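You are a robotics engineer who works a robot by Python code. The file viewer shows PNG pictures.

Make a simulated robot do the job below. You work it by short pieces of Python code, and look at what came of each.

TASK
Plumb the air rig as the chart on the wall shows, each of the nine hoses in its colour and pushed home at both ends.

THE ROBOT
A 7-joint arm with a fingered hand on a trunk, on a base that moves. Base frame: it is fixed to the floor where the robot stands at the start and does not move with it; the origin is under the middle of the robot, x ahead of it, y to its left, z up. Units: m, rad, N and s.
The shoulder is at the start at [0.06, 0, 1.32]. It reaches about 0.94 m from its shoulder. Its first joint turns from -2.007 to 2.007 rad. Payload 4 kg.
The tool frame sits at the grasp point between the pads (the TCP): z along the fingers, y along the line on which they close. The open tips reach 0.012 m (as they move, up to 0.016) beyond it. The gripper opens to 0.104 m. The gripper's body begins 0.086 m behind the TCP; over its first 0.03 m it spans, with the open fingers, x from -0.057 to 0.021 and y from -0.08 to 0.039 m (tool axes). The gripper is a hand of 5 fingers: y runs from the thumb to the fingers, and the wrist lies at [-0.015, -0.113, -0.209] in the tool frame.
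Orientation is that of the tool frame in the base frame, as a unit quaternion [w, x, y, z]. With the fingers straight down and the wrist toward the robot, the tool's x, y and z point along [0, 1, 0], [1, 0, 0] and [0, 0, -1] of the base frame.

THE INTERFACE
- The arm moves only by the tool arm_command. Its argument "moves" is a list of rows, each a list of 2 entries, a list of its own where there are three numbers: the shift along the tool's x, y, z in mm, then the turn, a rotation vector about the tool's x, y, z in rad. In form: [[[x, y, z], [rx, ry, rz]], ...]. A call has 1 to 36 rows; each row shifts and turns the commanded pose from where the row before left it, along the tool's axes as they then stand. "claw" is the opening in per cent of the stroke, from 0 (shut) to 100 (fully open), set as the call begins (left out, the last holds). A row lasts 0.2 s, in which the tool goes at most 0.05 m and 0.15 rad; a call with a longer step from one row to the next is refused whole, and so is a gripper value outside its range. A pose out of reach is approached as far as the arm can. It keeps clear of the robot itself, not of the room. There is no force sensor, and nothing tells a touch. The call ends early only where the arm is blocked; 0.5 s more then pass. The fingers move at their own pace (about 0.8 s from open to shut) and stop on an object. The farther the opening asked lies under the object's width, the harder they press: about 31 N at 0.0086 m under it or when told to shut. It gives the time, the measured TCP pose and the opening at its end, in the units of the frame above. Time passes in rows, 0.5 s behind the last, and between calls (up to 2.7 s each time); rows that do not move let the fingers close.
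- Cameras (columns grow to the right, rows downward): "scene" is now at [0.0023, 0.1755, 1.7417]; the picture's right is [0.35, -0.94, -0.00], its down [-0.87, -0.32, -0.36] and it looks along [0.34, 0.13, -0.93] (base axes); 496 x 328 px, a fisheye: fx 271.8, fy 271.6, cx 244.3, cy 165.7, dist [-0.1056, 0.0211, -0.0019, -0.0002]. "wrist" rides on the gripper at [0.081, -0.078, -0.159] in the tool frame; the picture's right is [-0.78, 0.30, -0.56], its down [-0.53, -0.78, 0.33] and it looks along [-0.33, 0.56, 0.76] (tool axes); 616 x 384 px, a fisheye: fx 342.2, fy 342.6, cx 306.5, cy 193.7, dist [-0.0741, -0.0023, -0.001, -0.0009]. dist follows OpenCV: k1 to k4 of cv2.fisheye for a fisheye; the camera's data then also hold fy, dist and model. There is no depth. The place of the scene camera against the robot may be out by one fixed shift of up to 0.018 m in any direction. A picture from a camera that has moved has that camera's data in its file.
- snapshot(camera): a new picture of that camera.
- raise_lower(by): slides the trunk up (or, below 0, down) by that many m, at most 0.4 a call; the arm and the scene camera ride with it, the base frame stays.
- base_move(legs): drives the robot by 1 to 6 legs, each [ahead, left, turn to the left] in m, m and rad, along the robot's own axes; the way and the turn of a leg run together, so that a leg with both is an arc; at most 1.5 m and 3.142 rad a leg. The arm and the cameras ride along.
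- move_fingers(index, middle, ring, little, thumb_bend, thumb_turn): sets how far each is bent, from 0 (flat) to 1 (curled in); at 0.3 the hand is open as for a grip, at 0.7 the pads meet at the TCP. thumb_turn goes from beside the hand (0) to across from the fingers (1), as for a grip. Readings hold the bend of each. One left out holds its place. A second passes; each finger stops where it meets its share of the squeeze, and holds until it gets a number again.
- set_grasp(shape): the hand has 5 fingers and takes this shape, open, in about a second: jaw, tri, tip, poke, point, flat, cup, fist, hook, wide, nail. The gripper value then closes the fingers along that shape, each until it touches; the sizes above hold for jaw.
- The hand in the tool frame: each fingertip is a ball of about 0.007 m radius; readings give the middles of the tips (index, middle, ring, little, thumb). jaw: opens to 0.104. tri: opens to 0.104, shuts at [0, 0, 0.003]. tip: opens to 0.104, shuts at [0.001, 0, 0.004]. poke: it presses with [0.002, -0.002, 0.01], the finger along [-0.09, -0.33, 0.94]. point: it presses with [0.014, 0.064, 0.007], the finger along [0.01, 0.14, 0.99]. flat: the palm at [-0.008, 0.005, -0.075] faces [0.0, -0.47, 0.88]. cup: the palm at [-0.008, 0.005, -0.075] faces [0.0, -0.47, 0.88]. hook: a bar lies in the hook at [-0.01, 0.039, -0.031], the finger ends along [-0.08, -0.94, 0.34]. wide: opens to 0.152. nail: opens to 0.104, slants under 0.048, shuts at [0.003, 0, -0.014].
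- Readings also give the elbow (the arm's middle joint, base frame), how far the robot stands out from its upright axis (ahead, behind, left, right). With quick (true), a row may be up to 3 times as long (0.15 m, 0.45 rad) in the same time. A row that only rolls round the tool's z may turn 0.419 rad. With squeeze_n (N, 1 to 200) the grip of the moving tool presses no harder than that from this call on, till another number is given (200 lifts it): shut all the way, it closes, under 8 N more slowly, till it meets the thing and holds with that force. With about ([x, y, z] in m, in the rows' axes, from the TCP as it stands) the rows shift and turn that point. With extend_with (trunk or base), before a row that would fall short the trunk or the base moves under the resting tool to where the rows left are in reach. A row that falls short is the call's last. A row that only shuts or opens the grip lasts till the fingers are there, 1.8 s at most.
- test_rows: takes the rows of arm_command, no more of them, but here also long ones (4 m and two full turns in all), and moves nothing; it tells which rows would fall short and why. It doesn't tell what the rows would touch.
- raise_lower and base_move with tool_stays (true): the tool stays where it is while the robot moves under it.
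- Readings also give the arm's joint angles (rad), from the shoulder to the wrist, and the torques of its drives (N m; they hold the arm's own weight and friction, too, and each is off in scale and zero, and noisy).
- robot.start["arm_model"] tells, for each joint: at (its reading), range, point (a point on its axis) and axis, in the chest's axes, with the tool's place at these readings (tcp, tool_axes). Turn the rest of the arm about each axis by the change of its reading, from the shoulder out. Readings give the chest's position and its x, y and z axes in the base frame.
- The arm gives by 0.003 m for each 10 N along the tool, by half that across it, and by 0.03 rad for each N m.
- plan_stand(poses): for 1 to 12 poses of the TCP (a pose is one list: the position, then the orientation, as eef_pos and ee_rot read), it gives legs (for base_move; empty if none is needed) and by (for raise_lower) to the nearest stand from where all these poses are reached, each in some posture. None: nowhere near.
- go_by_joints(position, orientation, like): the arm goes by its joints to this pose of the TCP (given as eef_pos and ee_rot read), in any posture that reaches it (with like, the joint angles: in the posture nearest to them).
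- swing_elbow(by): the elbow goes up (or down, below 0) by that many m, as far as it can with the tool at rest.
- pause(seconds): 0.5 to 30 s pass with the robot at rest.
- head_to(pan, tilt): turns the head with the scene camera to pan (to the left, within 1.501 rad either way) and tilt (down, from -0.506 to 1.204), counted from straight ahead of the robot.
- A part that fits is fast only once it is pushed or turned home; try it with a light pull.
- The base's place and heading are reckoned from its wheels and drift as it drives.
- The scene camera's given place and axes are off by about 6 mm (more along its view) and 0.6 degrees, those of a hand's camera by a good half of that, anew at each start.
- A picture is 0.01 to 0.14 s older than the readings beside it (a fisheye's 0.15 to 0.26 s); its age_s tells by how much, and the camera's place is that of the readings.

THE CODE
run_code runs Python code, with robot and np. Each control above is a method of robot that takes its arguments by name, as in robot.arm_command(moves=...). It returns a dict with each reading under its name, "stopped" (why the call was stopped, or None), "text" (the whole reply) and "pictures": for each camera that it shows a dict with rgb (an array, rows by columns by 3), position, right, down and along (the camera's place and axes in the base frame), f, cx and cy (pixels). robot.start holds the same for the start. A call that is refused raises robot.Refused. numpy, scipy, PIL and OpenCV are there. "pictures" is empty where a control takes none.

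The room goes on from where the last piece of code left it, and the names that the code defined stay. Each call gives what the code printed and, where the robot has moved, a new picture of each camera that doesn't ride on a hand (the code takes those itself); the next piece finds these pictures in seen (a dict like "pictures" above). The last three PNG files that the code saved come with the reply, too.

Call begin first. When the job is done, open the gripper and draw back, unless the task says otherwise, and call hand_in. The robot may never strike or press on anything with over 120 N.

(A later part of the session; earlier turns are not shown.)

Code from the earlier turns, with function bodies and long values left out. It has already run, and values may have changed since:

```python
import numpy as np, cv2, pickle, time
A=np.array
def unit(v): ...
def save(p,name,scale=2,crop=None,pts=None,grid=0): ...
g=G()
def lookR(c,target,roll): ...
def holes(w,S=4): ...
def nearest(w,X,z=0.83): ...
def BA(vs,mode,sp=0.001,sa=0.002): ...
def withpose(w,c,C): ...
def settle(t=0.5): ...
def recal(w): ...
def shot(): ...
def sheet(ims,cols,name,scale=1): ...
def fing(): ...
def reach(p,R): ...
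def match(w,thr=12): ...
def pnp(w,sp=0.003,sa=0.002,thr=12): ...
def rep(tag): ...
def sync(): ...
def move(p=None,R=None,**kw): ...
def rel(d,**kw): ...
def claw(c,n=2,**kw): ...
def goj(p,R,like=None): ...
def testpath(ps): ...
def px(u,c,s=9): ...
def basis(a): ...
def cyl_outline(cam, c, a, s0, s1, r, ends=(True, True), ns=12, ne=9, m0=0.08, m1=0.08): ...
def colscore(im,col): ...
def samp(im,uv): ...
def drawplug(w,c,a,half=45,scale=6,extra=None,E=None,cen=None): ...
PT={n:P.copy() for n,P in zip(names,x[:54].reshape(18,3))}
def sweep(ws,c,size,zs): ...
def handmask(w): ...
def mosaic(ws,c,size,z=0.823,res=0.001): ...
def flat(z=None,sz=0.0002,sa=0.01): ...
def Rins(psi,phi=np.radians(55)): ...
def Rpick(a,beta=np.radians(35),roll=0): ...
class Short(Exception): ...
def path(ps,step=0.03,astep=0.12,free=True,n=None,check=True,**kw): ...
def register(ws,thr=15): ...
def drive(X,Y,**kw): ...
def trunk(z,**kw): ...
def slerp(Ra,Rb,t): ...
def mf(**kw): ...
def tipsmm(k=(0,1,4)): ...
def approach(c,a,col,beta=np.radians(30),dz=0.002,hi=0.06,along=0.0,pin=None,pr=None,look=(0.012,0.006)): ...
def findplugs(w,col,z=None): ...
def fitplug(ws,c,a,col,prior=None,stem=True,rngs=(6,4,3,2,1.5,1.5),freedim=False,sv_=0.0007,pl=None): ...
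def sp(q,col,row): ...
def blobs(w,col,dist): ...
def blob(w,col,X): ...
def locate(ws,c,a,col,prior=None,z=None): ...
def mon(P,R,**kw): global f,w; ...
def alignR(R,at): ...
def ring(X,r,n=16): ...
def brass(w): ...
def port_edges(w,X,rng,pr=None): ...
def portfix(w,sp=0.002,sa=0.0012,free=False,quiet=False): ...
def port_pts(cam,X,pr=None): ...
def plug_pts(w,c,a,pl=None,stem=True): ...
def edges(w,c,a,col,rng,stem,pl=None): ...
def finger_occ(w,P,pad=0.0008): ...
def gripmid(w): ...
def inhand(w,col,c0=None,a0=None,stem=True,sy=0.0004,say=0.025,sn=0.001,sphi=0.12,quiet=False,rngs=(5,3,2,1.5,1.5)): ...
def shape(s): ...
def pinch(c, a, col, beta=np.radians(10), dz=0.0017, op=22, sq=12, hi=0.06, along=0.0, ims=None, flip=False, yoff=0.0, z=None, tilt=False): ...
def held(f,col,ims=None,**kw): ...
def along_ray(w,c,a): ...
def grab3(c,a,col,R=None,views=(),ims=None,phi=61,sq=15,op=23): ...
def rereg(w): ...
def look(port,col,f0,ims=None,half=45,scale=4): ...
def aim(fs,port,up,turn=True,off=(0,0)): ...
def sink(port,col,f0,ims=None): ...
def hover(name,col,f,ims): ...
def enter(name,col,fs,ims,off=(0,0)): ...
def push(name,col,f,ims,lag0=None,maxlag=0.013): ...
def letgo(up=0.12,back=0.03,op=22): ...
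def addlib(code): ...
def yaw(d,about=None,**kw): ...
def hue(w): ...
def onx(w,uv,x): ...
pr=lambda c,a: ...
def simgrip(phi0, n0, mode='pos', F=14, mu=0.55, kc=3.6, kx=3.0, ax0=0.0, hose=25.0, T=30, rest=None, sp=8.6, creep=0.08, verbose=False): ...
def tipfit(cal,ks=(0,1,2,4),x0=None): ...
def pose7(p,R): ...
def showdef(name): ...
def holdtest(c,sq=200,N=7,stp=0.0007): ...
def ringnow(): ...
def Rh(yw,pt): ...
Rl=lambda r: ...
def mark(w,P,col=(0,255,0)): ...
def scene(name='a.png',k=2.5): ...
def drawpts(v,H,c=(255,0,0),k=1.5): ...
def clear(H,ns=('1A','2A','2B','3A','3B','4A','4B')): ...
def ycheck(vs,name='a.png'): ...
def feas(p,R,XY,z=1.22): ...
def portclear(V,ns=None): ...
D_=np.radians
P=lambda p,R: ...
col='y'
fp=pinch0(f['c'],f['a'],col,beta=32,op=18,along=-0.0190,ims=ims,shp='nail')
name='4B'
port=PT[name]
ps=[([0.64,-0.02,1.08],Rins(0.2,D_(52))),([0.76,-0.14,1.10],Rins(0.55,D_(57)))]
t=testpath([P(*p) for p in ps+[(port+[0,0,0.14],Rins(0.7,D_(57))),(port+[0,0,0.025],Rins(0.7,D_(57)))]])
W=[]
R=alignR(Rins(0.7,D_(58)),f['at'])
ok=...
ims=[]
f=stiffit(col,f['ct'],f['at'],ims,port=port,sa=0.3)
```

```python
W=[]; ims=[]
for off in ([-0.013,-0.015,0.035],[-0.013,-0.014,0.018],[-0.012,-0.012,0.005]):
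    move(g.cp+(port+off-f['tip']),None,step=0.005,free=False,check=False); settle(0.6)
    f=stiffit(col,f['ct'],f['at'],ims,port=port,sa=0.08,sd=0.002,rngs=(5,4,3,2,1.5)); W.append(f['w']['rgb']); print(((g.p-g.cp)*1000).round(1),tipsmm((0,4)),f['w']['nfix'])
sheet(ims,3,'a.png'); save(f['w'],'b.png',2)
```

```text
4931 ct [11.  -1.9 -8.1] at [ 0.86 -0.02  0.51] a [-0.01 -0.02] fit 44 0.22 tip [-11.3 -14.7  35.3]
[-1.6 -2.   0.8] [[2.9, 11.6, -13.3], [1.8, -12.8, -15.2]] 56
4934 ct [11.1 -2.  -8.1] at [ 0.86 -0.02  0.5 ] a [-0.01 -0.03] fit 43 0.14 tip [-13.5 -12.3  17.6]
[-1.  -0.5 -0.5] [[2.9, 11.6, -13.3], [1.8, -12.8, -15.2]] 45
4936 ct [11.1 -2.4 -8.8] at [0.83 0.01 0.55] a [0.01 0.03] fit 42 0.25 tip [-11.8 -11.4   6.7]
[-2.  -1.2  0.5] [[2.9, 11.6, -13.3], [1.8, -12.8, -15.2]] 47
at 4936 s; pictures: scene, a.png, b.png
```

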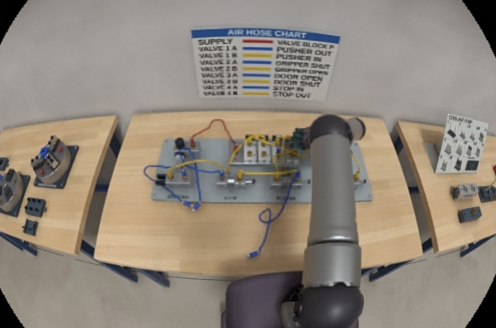

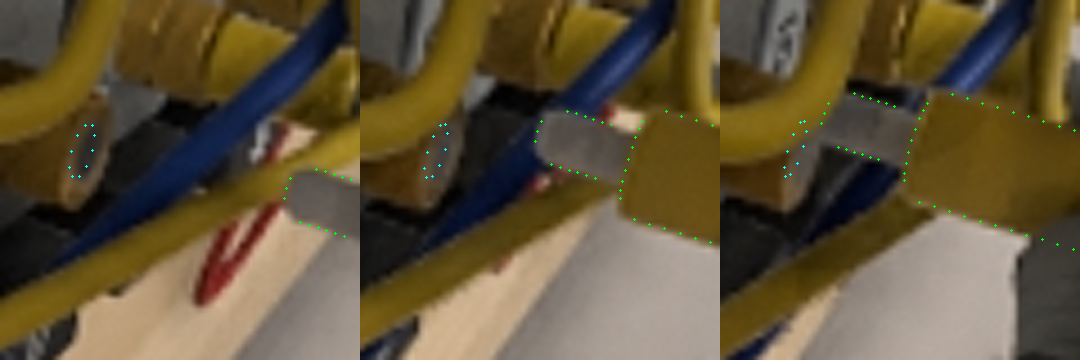

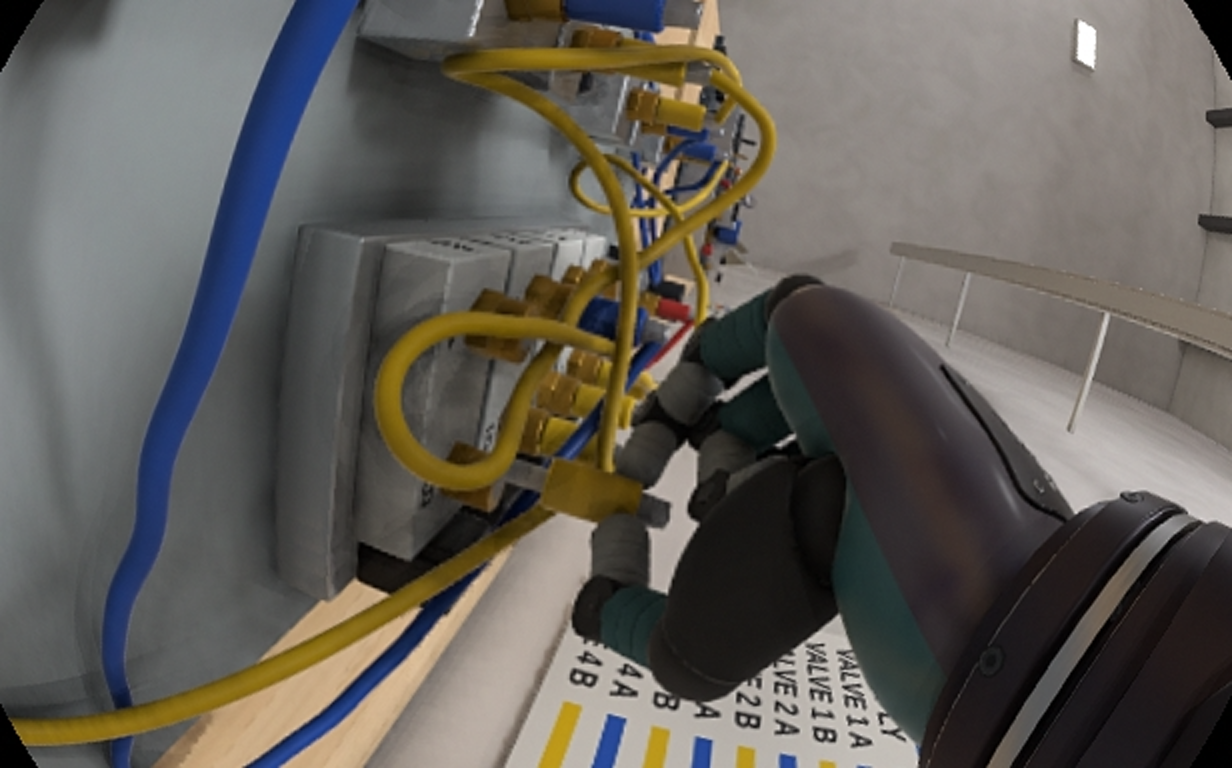

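```python
addlib('''
def tipto(name,col,f,offs,ims,step=0.004,sd=0.0015):
    port=PT[name]
    for off in offs:
        offl=off if isinstance(off[0],(list,tuple)) else [off]; base=g.cp-f['tip']+port
        path([(base+A(o)/1000,None) for o in offl],step=step,free=False,check=False); settle(0.5)
        f=stiffit(col,f['ct'],f['at'],None,port=port,sa=0.06,sd=sd,rngs=(5,4,3,2,1.5)); ims.append(drawplug(f['w'],f['c'],f['a'],55,4,extra=ring(port,0.004,10),cen=port+[0,0,0.014])); print('    ',((g.p-g.cp)*1000).round(1),tipsmm((0,4)),f['w']['nfix'])
    return f
''')
f['ct']=A([0.0111,-0.002,-0.0082]); f['at']=unit(A([0.86,-0.015,0.51])); ims=[]
f=tipto(name,col,f,[[[-16,-5,4],[-16,-4,-2]],[[-14,7,-2],[-8,13.5,-2]],[-8,13,3],[-1,0,2.5]],ims)
sheet(ims,4,'a.png'); save(f['w'],'b.png',2)
```

```text
4938 ct [10.8 -1.9 -7.5] at [ 0.85 -0.03  0.53] a [ 0.01 -0.01] fit 29 0.29 tip [-16.6  -3.7  -4.9]
     [-3.1  0.   0.7] [[2.9, 11.6, -13.3], [1.8, -12.8, -15.2]] 22
4941 ct [10.9 -2.2 -8.2] at [ 0.85 -0.07  0.52] a [ 0.03 -0.05] fit 41 0.24 tip [-7.1 12.2  1. ]
     [-2.4 -1.1  2.3] [[3.6, 11.0, -13.6], [1.8, -12.8, -15.2]] 44
4943 ct [11.3 -1.8 -8. ] at [ 0.86 -0.04  0.5 ] a [ 0.   -0.04] fit 40 0.22 tip [-9.6 13.7  2.2]
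     [-3.5 -0.7  1. ] [[3.4, 10.7, -13.7], [2.7, -12.9, -14.7]] 42
4945 ct [11.7 -1.4 -8. ] at [0.84 0.06 0.53] a [-0.03  0.06] fit 42 0.18 tip [-1.9  3.3  1.9]
     [-2.9 -0.   0.5] [[2.9, 10.7, -12.8], [4.9, -12.8, -15.3]] 43
at 4945 s; pictures: scene, a.png, b.png
```

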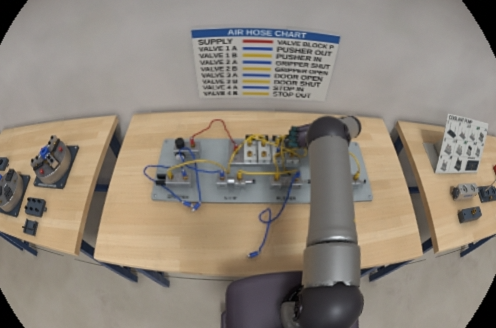

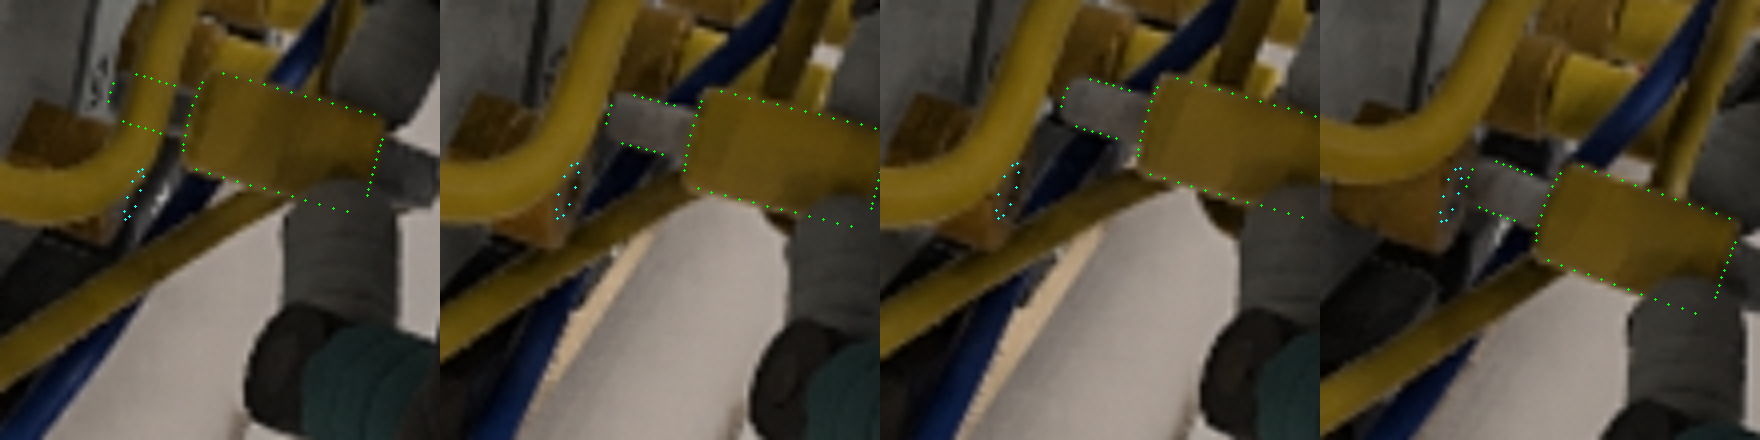

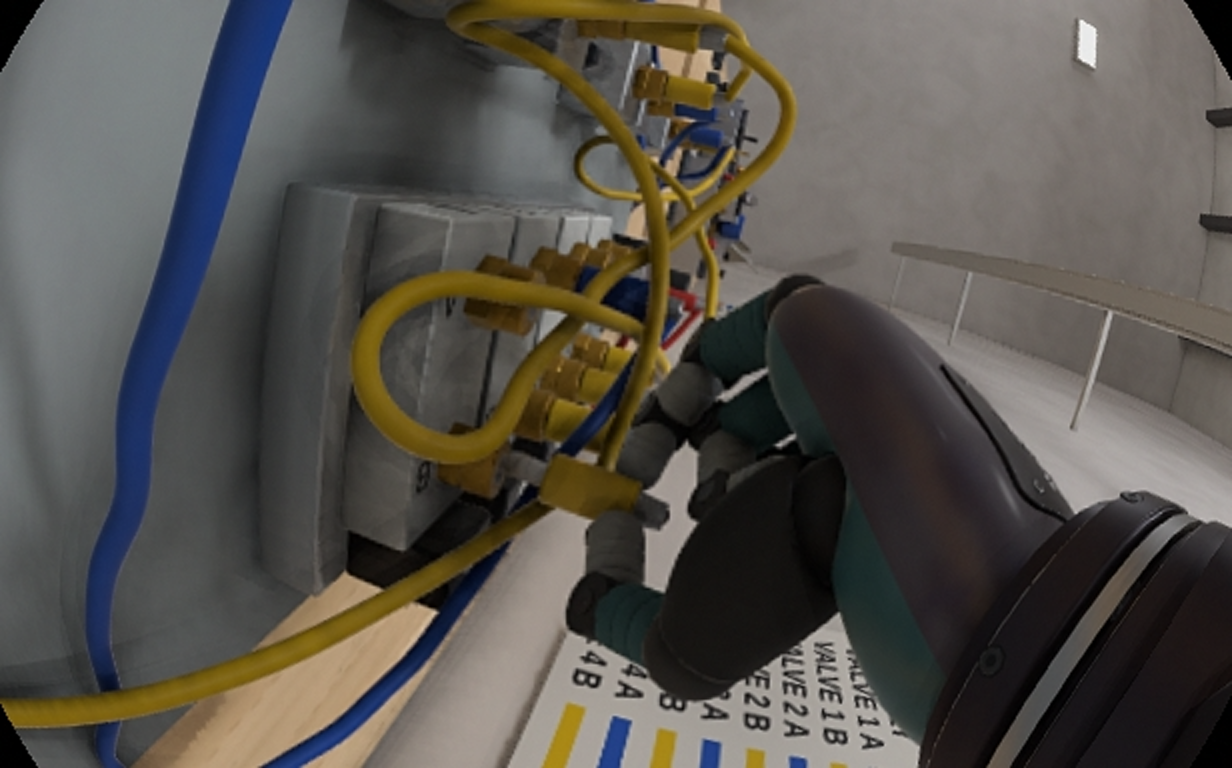

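```python
ims=[]
try:
    f=enter5(name,col,f,ims,b=0.0015,rot=False,tries=3)
except Short as e: print(e)
sheet(ims[-10:],5,'a.png'); print(tipsmm())
```

```text
4947 ct [11.6 -2.1 -8.7] at [0.83 0.04 0.56] a [-0.    0.06] fit 42 0.16 tip [-0.1 -1.2  3.6]
4949 ct [10.5 -3.  -8.2] at [ 0.82 -0.04  0.57] a [0.06 0.02] fit 44 0.14 tip [ 2.3 -3.2  5. ]
4950 ct [10.8 -2.7 -8.1] at [ 0.83 -0.02  0.56] a [0.04 0.02] fit 42 0.24 tip [-1.9 -1.6  2.4]
4952 ct [11.3 -3.3 -9.2] at [ 0.82 -0.01  0.58] a [0.05 0.04] fit 41 0.25 tip [-0.9 -1.2  3.2]
4954 ct [11.1 -3.1 -9. ] at [ 0.82 -0.01  0.58] a [0.05 0.04] fit 40 0.25 tip [-0.5 -2.2  3.5]
  try 0 b 1.5 [ 0.3 -0.4  3. ]
   ex 2.0 up 0.7 side -0.3 dep 4.0 da [-0.   -0.02] F [-0.4  0.3 -3.2]
   ex 4.5 up 0.4 side 0.5 dep 2.9 da [-0.03 -0.01] F [ 0.3 -0.7 -8.5]
miss
4960 ct [10.5 -1.6 -8.7] at [0.83 0.06 0.56] a [-0.01  0.08] fit 46 0.14 tip [-2.2  0.7  7.1]
4962 ct [10.5 -2.  -9. ] at [0.84 0.05 0.54] a [-0.03  0.06] fit 43 0.23 tip [-0.3 -0.5  2.4]
4963 ct [10.5 -2.  -9.2] at [0.84 0.06 0.54] a [-0.02  0.07] fit 44 0.19 tip [0.4 0.2 2.4]
  try 1 b -0.7 [ 0.1 -0.6  2.7]
   ex 2.0 up 1.1 side -1.6 dep -0.3 da [ 0.04 -0.03] F [ 0.2  0.2 -3.5]
   ex 4.5 up 1.0 side -1.4 dep -1.2 da [ 0.03 -0.04] F [ 0.4 -1.1 -3. ]
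miss
4969 ct [ 10.3  -2.7 -10.3] at [0.82 0.08 0.57] a [-0.01  0.1 ] fit 42 0.21 tip [ 0.2 -1.   5.1]
4971 ct [ 10.2  -2.5 -10. ] at [0.83 0.07 0.55] a [-0.02  0.08] fit 40 0.21 tip [-1.9 -4.2  4.6]
  try 2 b 3.7 [-0.2 -0.5  3.6]
   ex 2.0 up 0.8 side 1.7 dep 4.0 da [-0.02  0.02] F [ 0.1  1.2 -1.1]
   ex 4.5 up -3.8 side 3.2 dep 8.9 da [-0.12 -0.05] F [ 0.4  1.1 -0.5]
   ex 7.0 up -5.7 side 5.8 dep 7.3 da [-0.1   0.05] F [ 0.3  0.5 -0.5]
IN 4B
[[3.8, 10.5, -13.4], [-7.0, -2.2, -58.9], [3.4, -13.1, -14.8]]
at 4976 s; pictures: scene, a.png
```

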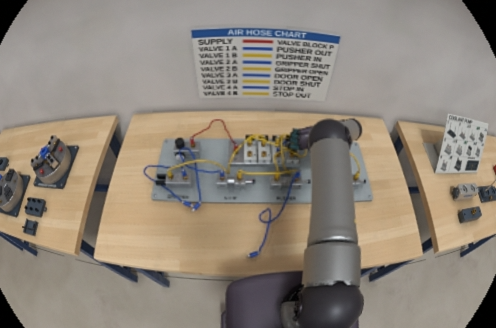

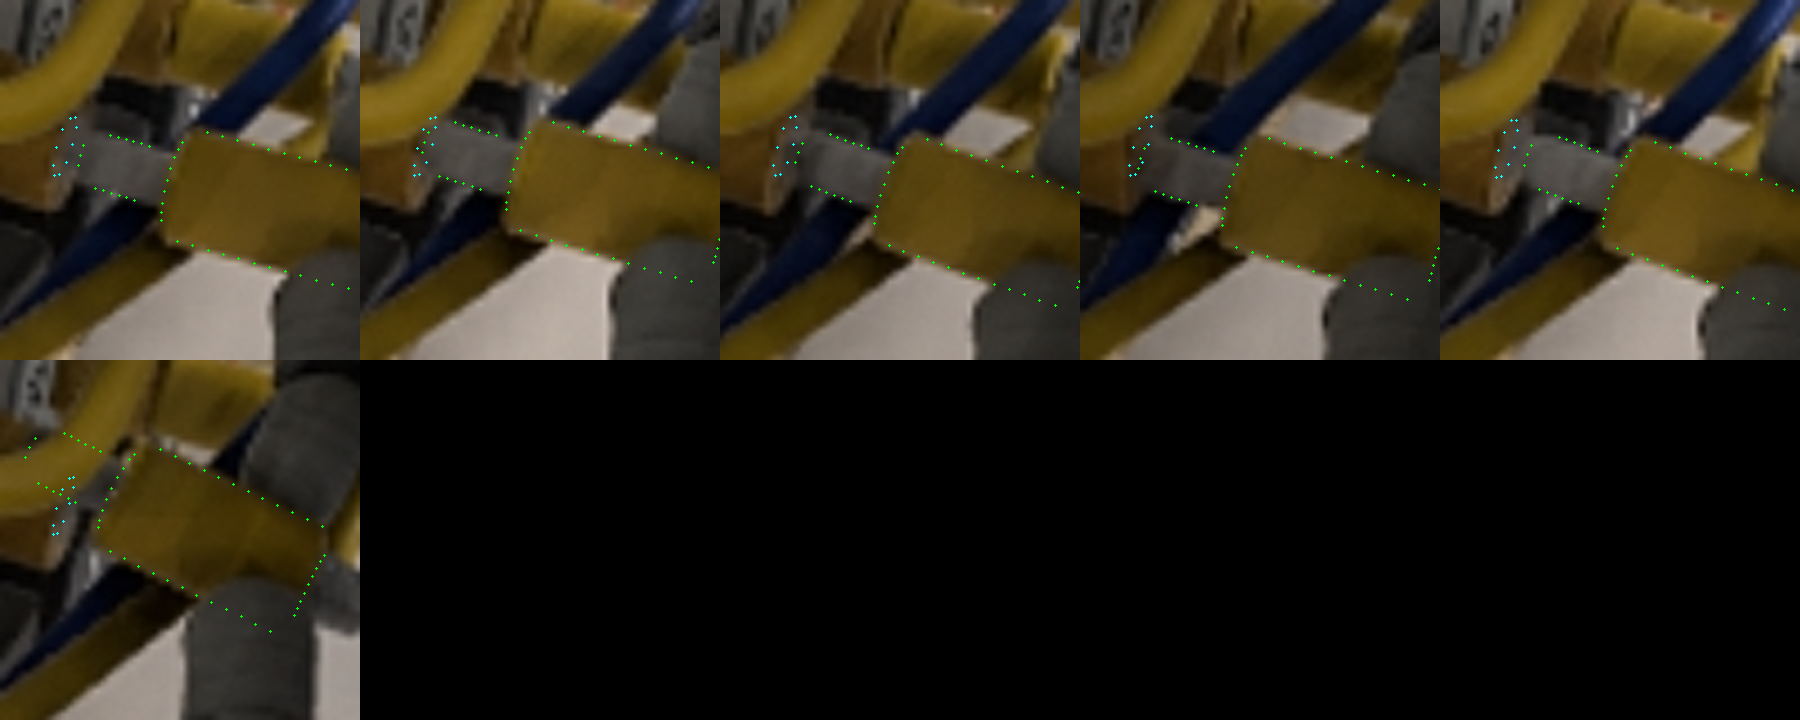

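```python
ims=[]; rel([0,0,0.011],step=0.003,free=False,check=False); settle(1)
f=stiffit(col,A([0.0103,-0.0025,-0.0100]),unit(A([0.83,0.07,0.55])),ims,port=port,sa=0.2); f=stiffit(col,f['ct'],f['at'],ims,port=port,sa=0.2); print(tipsmm(),f['w']['sd'][:3]*1000)
w=f['w']; print('fix',((w['tp']-g.p)*1000).round(1),'ray',f['ray'].round(2))
sheet(ims,2,'a.png'); save(w,'b.png',2)
```

```text
4979 ct [10.  -1.  -9.1] at [0.93 0.06 0.37] a [-0.18 -0.05] fit 41 0.24 tip [-8.4 -5.7  5.8]
4979 ct [ 10.3  -1.7 -10.4] at [0.93 0.08 0.37] a [-0.19 -0.04] fit 40 0.31 tip [-9.1 -6.7  6.2]
[[2.5, 10.9, -12.9], [-7.0, -2.2, -58.9], [2.8, -13.1, -15.4]] [0.1296 0.3752 0.2211]
fix [ 0.1 -0.4  0.4] ray [ 0.39  0.89 -0.22]
at 4979 s; pictures: scene, a.png, b.png
```

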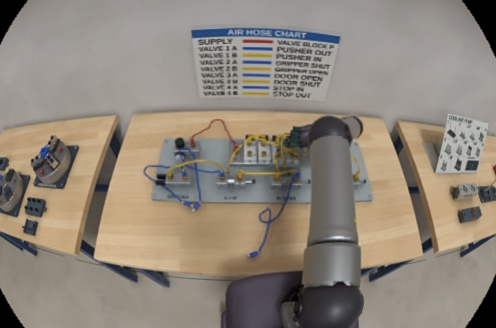

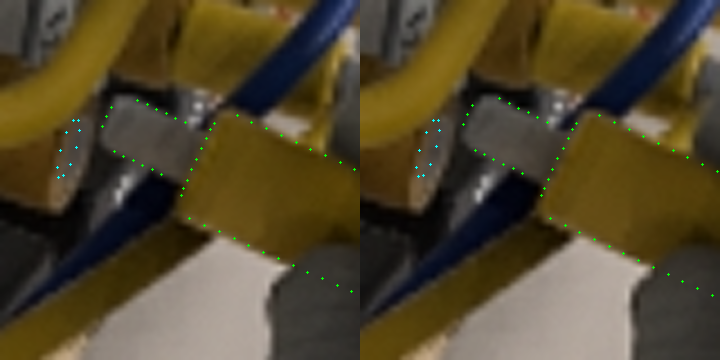

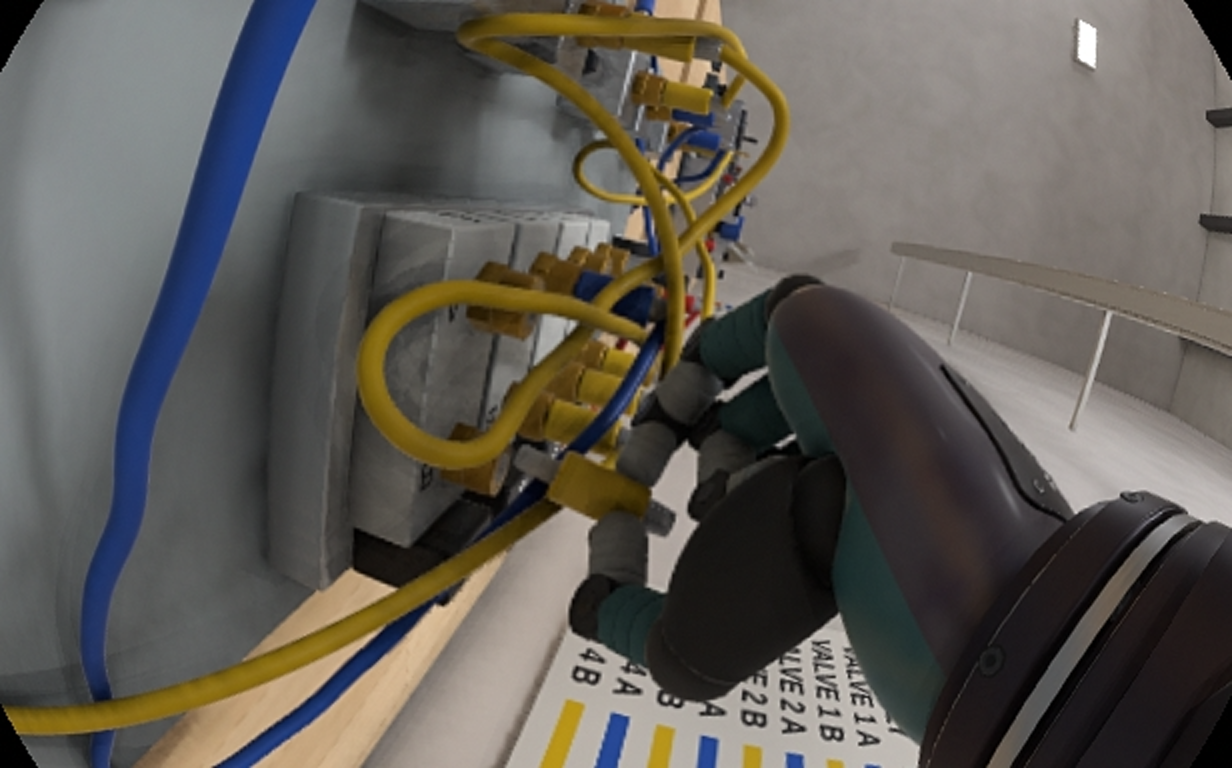

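```python
ims=[]; psi=0.7; h=A([np.cos(psi),np.sin(psi),0]); tipt=f['ct']+f['at']*0.0253
R=Rins(psi,D_(50)); off=g.cp-f['w']['tp']
move(port+[0,0,0.008]-R@tipt+off,R,step=0.004,astep=0.05,free=False,check=False); settle(0.6)
f=stiffit(col,f['ct'],f['at'],ims,port=port,sa=0.08,sd=0.0015)
f=tipto(name,col,f,[list(h*15+[0,0,6]),list(h*15+[0,0,-3.5])],ims)
sheet(ims,4,'a.png'); save(f['w'],'b.png',2)
```

```text
4982 ct [ 9.  -1.3 -8.9] at [0.94 0.02 0.35] a [-0.28 -0.2 ] fit 43 0.24 tip [0.5 0.9 6.3]
4984 ct [ 9.8 -1.1 -9. ] at [ 0.97 -0.03  0.25] a [-0.31 -0.3 ] fit 36 0.37 tip [10.1  6.4  6.4]
     [-2.9  0.5  0.9] [[4.7, 11.0, -13.1], [1.9, -12.7, -15.1]] 50
4987 ct [  9.  -1. -10.] at [0.95 0.   0.31] a [-0.29 -0.24] fit 37 0.29 tip [10.8 11.8 -1.5]
     [-3.   0.9  1.2] [[4.9, 10.8, -12.6], [1.8, -12.1, -15.2]] 41
at 4987 s; pictures: scene, a.png, b.png
```

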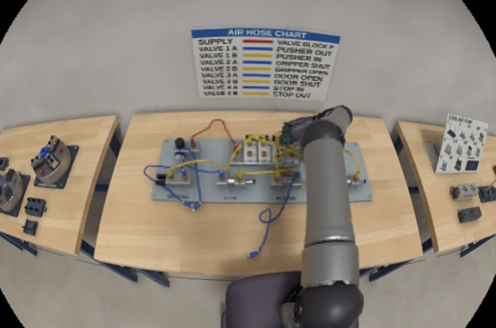

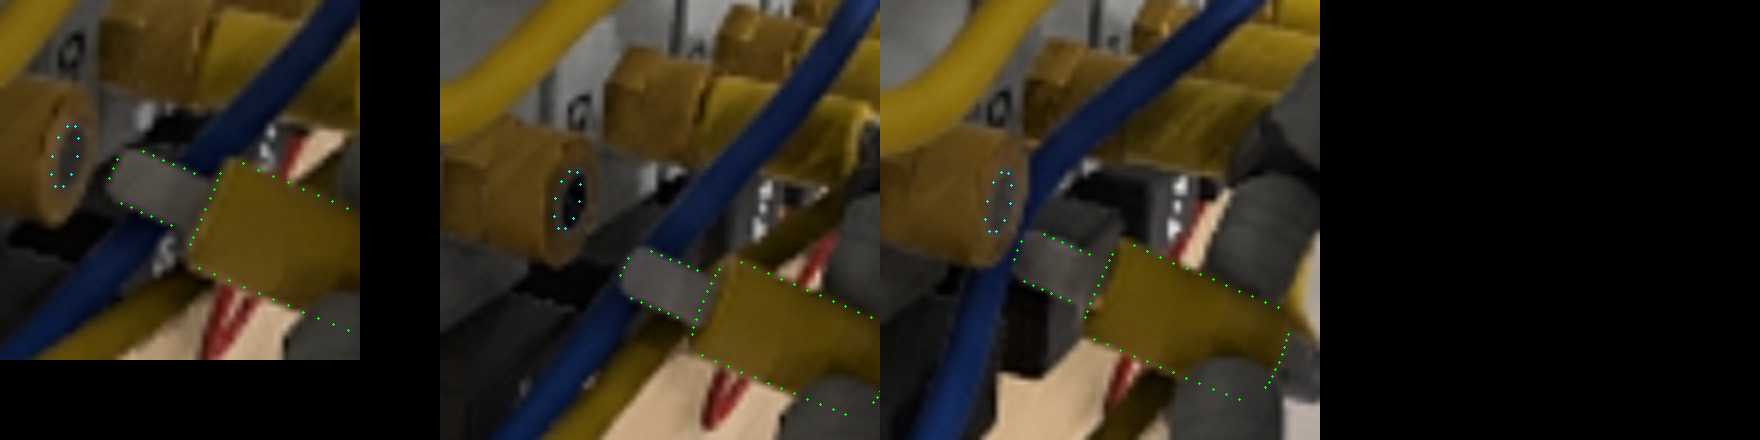

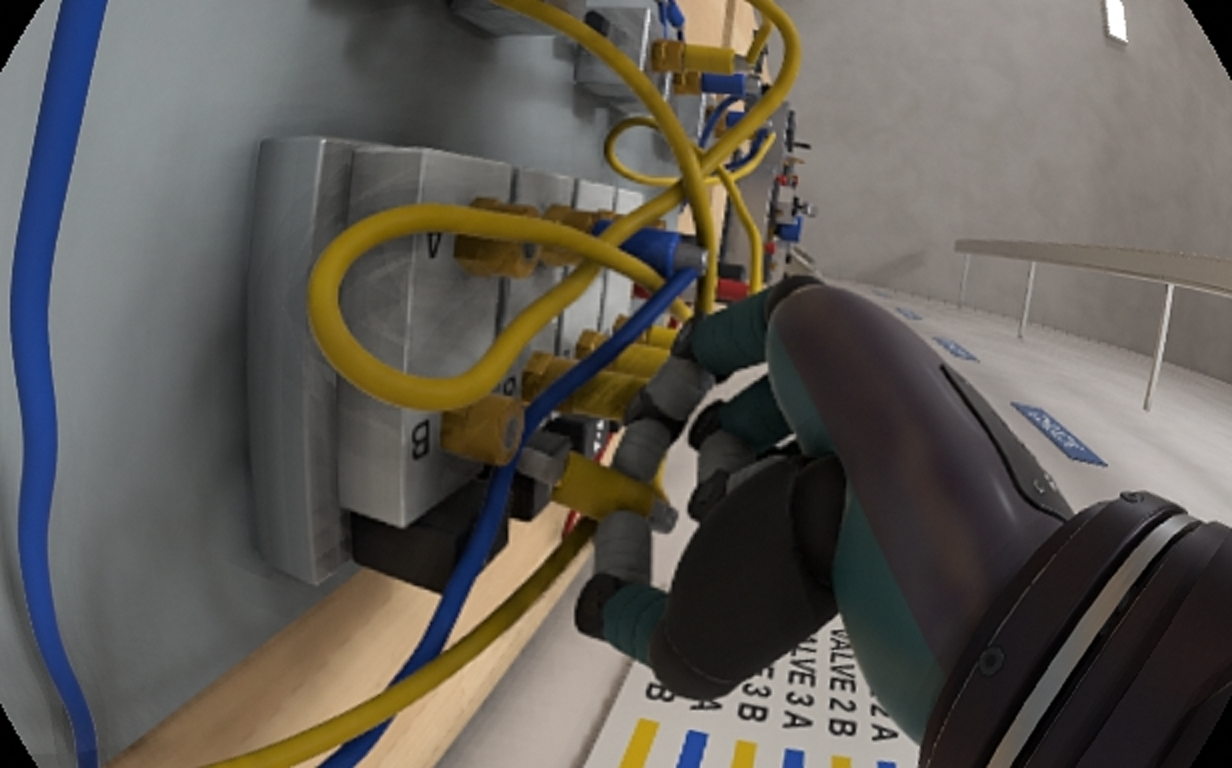

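```python
ims=[]; tq0=A(g.last['joint torques']); rel([0,0,-0.0025],step=0.002,free=False,check=False)
for k in range(6):
    rel(-h*0.0035+[0,0,0.0002],step=0.002,free=False,check=False); settle(0.4)
    f=stiffit(col,f['ct'],f['at'],None,port=port,sa=0.12,sd=0.0012,rngs=(6,4,3,2,1.5)); ims.append(drawplug(f['w'],f['c'],f['a'],55,3.5,extra=ring(port,0.004,10),cen=port+[0,0,0.014])); F=force(tq0); print('   F',F.round(1),'lean %.2f'%(f['a']@h),tipsmm((0,4)))
    if f['a']@h>-0.02 or np.linalg.norm(F)>6: break
sheet(ims,3,'a.png'); save(f['w'],'b.png',2)
```

```text
Traceback (most recent call last):
  File "code423", line 3, in <module>
    rel(-h*0.0035+[0,0,0.0002],step=0.002,free=False,check=False); settle(0.4)
                                                                   ~~~~~~^^^^^
Refused: 0.4 is not a number from 0.5 to 30
at 4989 s; pictures: scene
```

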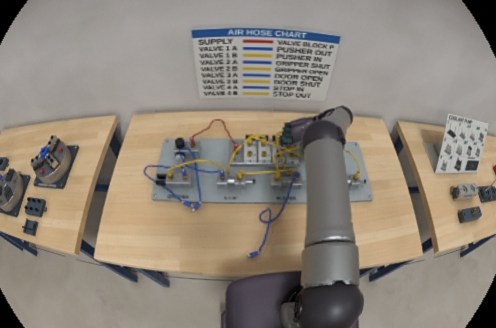

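```python
for k in range(6):
    if k: rel(-h*0.0035+[0,0,0.0002],step=0.002,free=False,check=False)
    f=stiffit(col,f['ct'],f['at'],None,port=port,sa=0.12,sd=0.0012,rngs=(6,4,3,2,1.5)); ims.append(drawplug(f['w'],f['c'],f['a'],55,3.5,extra=ring(port,0.004,10),cen=port+[0,0,0.014])); F=force(tq0); print('   F',F.round(1),'lean %.2f'%(f['a']@h),tipsmm((0,4)))
    if f['a']@h>-0.02 or np.linalg.norm(F)>6: break
sheet(ims,3,'a.png'); save(f['w'],'b.png',2)
```

```text
4989 ct [ 8.6 -0.7 -9.2] at [ 0.98 -0.05  0.21] a [-0.33 -0.34] fit 35 0.40 tip [ 8.4  6.7 -1.7]
   F [-0.1 -1.1 -1.6] lean -0.47 [[4.0, 11.2, -13.1], [1.8, -12.1, -15.2]]
4990 ct [  8.7  -1.6 -10.2] at [ 0.96 -0.07  0.29] a [-0.26 -0.3 ] fit 35 0.39 tip [ 8.1  6.  -2.2]
   F [-1.5 -1.9 -2.1] lean -0.39 [[4.0, 11.2, -13.1], [1.1, -11.8, -15.1]]
4992 ct [ 8.  -2.  -9.8] at [ 0.89 -0.05  0.45] a [-0.14 -0.18] fit 36 0.28 tip [ 9.2  6.8 -3.3]
   F [-0.7 -1.1 -1.8] lean -0.23 [[4.0, 11.2, -13.1], [1.1, -11.8, -15.1]]
4993 ct [  7.4  -2.  -10. ] at [0.83 0.03 0.56] a [-0.09 -0.05] fit 43 0.23 tip [ 9.3  8.2 -2.7]
   F [-1.  -2.3 -1. ] lean -0.10 [[3.0, 11.0, -13.5], [2.5, -12.7, -15.4]]
4994 ct [ 6.7 -2.3 -9.6] at [0.73 0.01 0.68] a [0.04 0.04] fit 41 0.23 tip [ 9.5  8.1 -2.4]
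   F [-1.4 -1.8 -0.5] lean 0.05 [[3.0, 11.0, -13.5], [2.5, -12.7, -15.4]]
at 4994 s; pictures: scene, a.png, b.png
```

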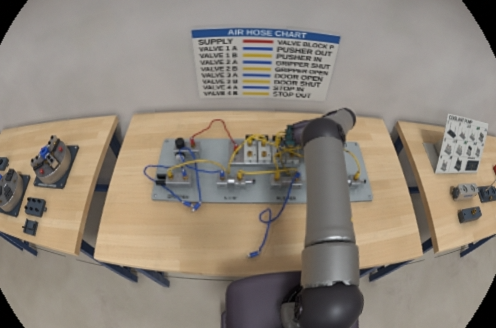

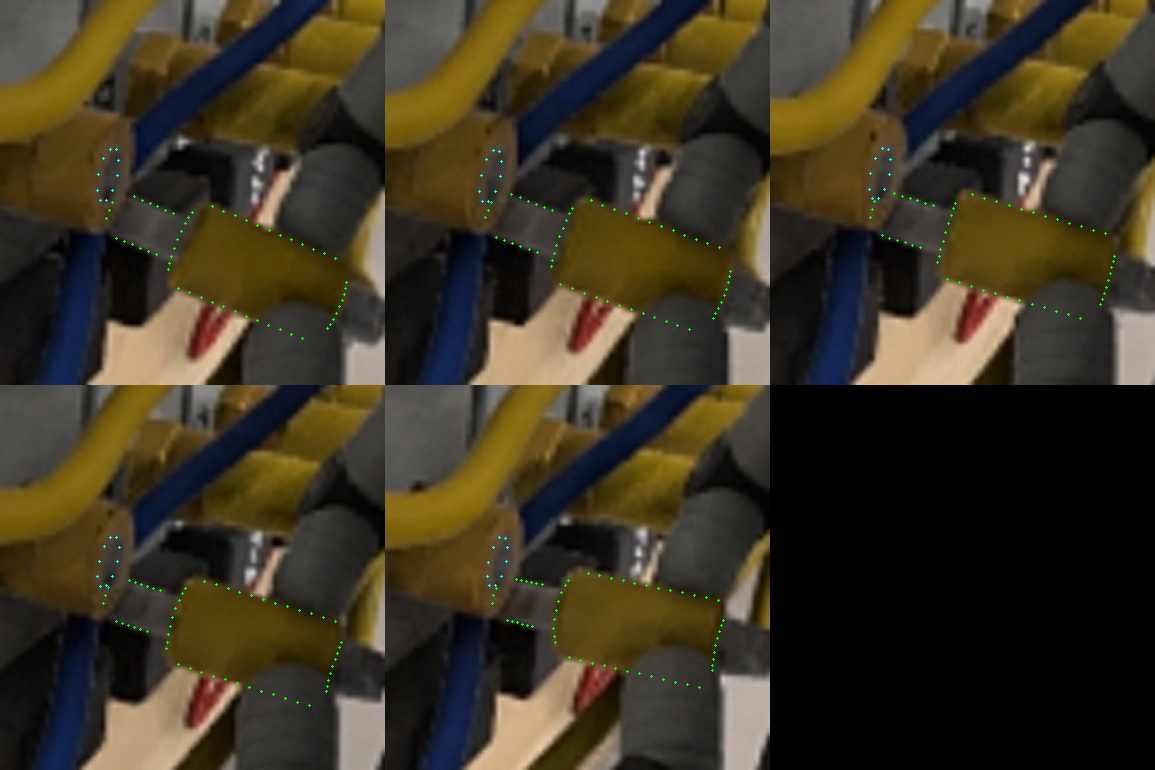

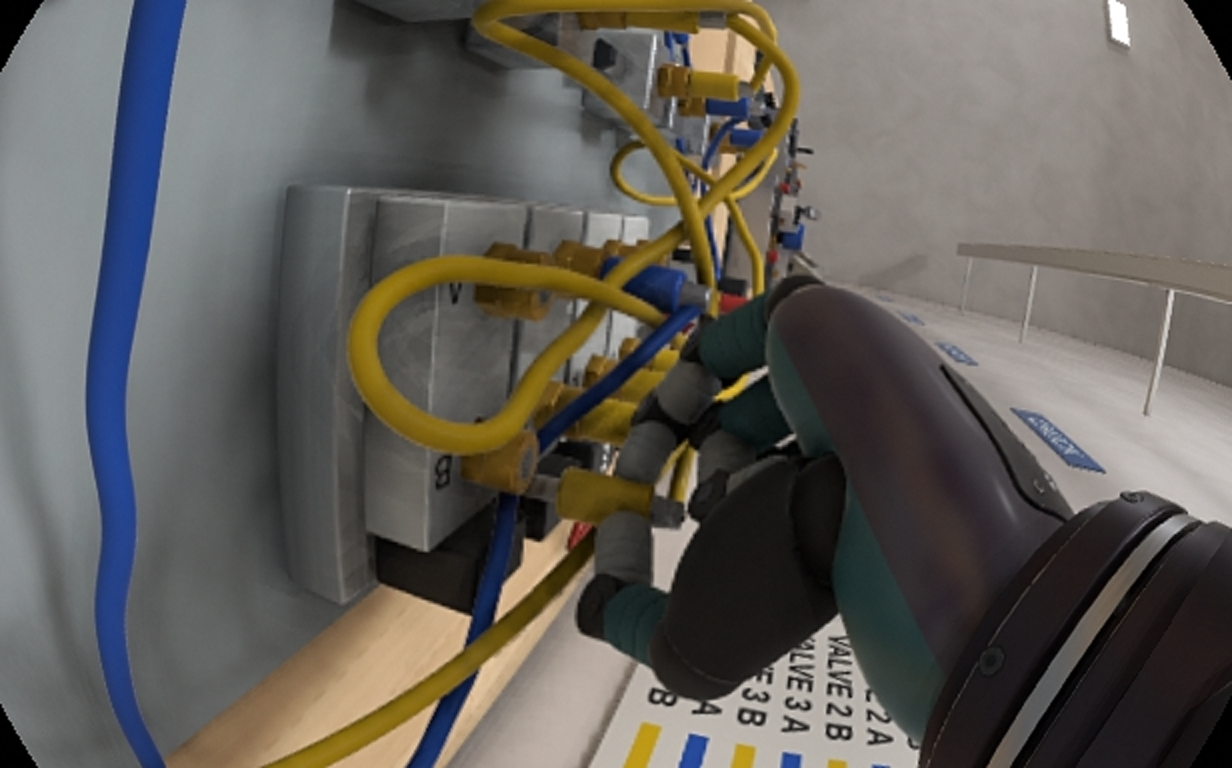

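```python
ims=[]; path([(g.cp+h*0.0015,None),(g.cp+h*0.0015+[0,0,0.0055],None)],step=0.002,free=False,check=False)
f=stiffit(col,f['ct'],f['at'],None,port=port,sa=0.12,sd=0.0012,rngs=(6,4,3,2,1.5)); ims.append(drawplug(f['w'],f['c'],f['a'],55,4,extra=ring(port,0.004,10),cen=port+[0,0,0.014]))
f=tipto(name,col,f,[[0,0,3],[0,0,2.5]],ims); sheet(ims,3,'a.png'); save(f['w'],'b.png',2)
```

```text
4996 ct [ 7.5 -2.7 -9.8] at [0.8  0.01 0.6 ] a [-0.05 -0.03] fit 42 0.29 tip [7.8 4.4 1.3]
4998 ct [ 7.4 -2.5 -9.2] at [ 0.82 -0.01  0.57] a [-0.06 -0.07] fit 44 0.23 tip [ 0.9 -0.8  1.6]
     [-0.9 -0.7  1.8] [[3.8, 11.0, -13.1], [2.3, -13.3, -15.1]] 50
5000 ct [ 7.3 -2.3 -8.7] at [ 0.82 -0.02  0.57] a [-0.06 -0.08] fit 44 0.25 tip [-0.1  0.4  2.7]
     [-1.2 -0.2 -0.1] [[3.8, 11.0, -13.1], [2.3, -13.3, -15.1]] 53
at 5000 s; pictures: scene, a.png, b.png
```

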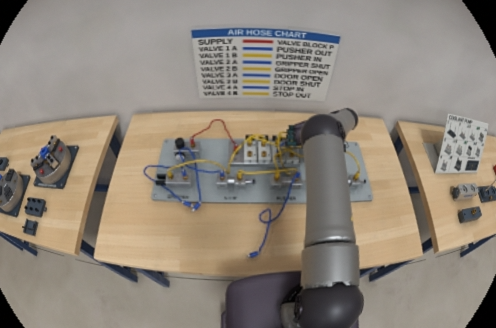

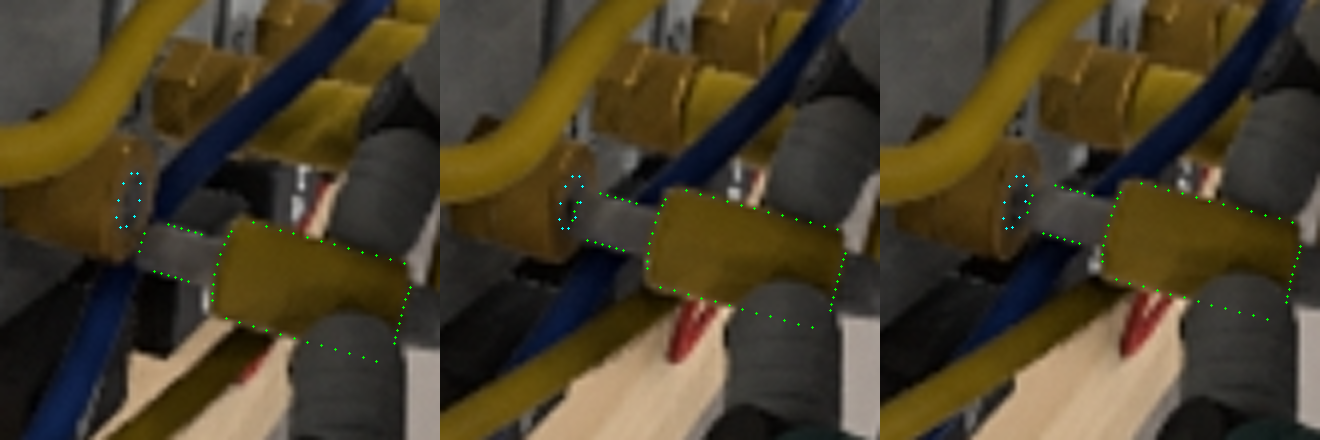

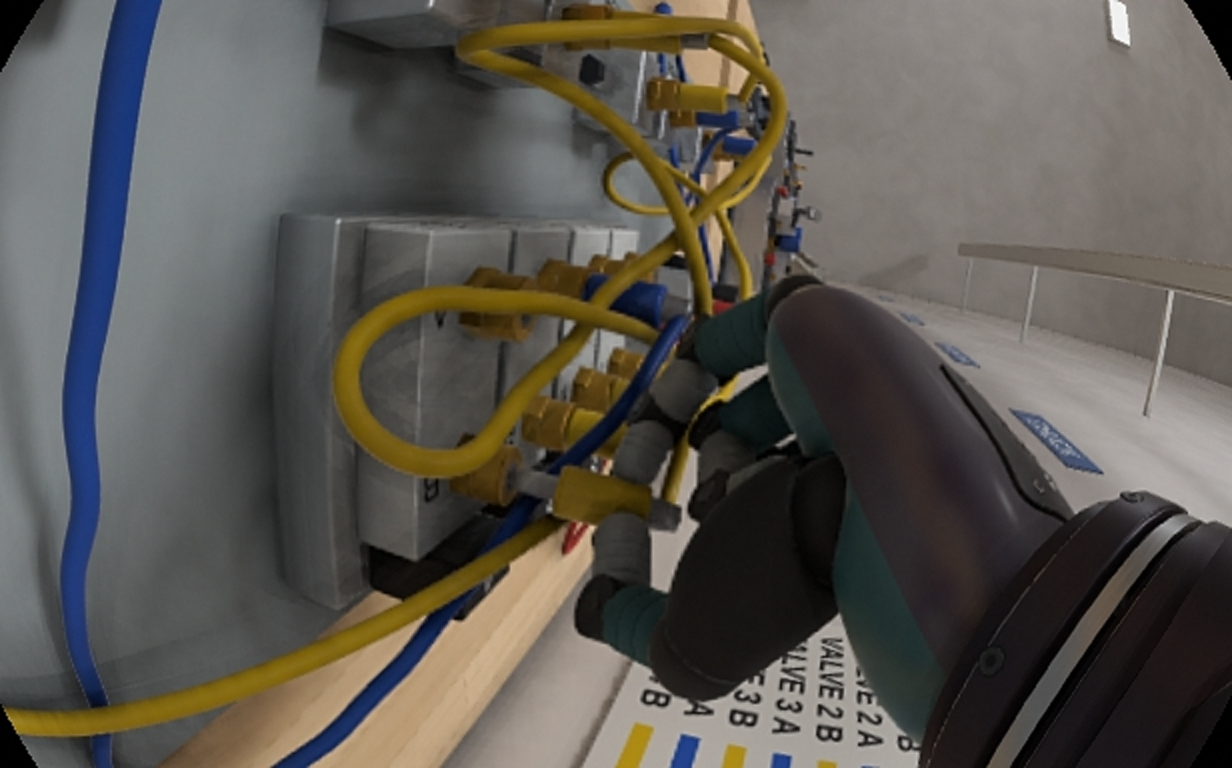

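```python
addlib('''
def stepdown(name,col,f,ims,n=6,dz=0.0015,Fl=5,null=True):
    port=PT[name]; tq0=g.tq0
    for k in range(n):
        rel([0,0,-dz],step=0.002,free=False,check=False)
        f=stiffit(col,f['ct'],f['at'],None,port=port,sa=0.08,sd=0.0012,rngs=(5,3,2,1.5),quiet=True); q,s=onaxis(f,port); l=np.cross([0,0,1.],unit(f['ray']*[1,1,0])); F=force(tq0)
        print('   up %.1f (%.1f) side %.1f dep %.1f'%(q[2]*1000,(f['tip']-port)[2]*1000,q@l*1000,s*1000),'a',f['a'][:2].round(2),'F',F.round(1),f['n'],(f['ct']*1000).round(1))
        ims.append(drawplug(f['w'],f['c'],f['a'],45,4,extra=ring(port,0.004,10),cen=port+[0,0,0.012]))
        if F[2]<-Fl or abs(q@l)>0.0025: break
    return f
''')
ims=[]; g.tq0=A(g.last['joint torques']); f=stepdown(name,col,f,ims,n=6,Fl=4); sheet(ims,6,'a.png')
```

```text
up 2.0 (1.8) side 0.1 dep -0.5 a [-0.07 -0.11] F [ 0.3  0.4 -0.6] 44 [ 7.1 -2.  -8.1]
   up 0.6 (0.2) side 1.7 dep -1.1 a [-0.09 -0.04] F [ 0.  -0.  -0.4] 42 [ 6.8 -1.6 -7.9]
   up -0.8 (-1.2) side 0.2 dep -1.2 a [-0.07 -0.07] F [-0.7  0.3 -1.5] 40 [ 6.5 -1.8 -7.7]
Traceback (most recent call last):
  File "code426", line 12, in <module>
    ims=[]; g.tq0=A(g.last['joint torques']); f=stepdown(name,col,f,ims,n=6,Fl=4); sheet(ims,6,'a.png')
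                                                ~~~~~~~~^^^^^^^^^^^^^^^^^^^^^^^^^
Short: plug fit lost [[5.1, 5.0, -15.0], [-8.8, -2.0, -57.3], [1.7, -6.4, -17.8]]
at 5005 s; pictures: scene, b.png
```

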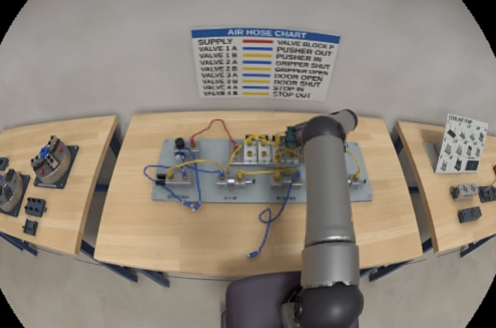

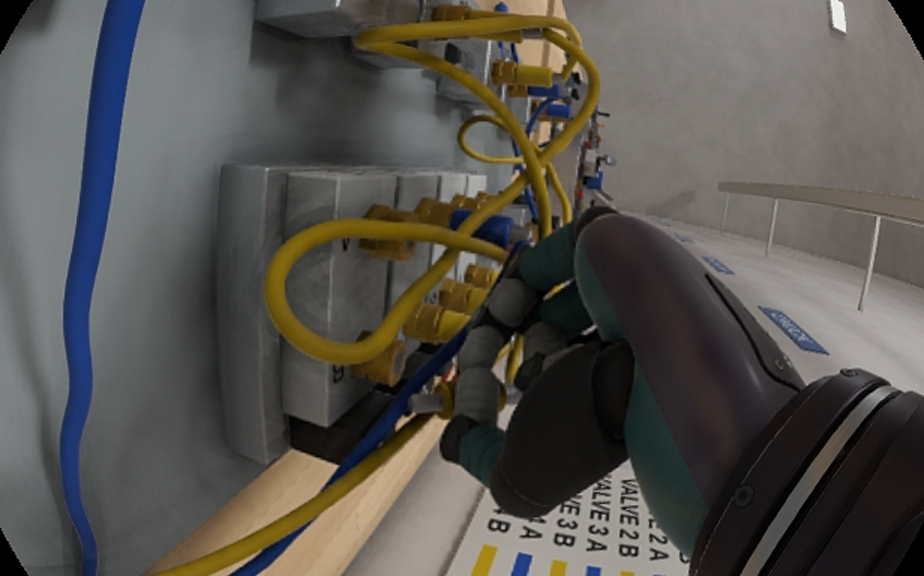

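```python
claw(14,3); move(g.cp-g.cR[:,2]*0.02+[0,0,0.015],None,step=0.008,check=False); w=shot(); rel([0,0,0.10],step=0.015,check=False)
vs,HB,H3,HY=right4(); save(w,'b.png',1.5)
```

```text
B1 4A ['40 [25, 31, 25]'] | 4B ['1 [1, 0, 7]']
Y3 4A [] | 4B ['8 [8, 1, 13]']
PI 4A ['13 [12, 6, 8]', '2 [-2, 0, 9]'] | 4B ['33 [-32, -9, 8]']
at 5020 s; pictures: scene, a.png, b.png
```

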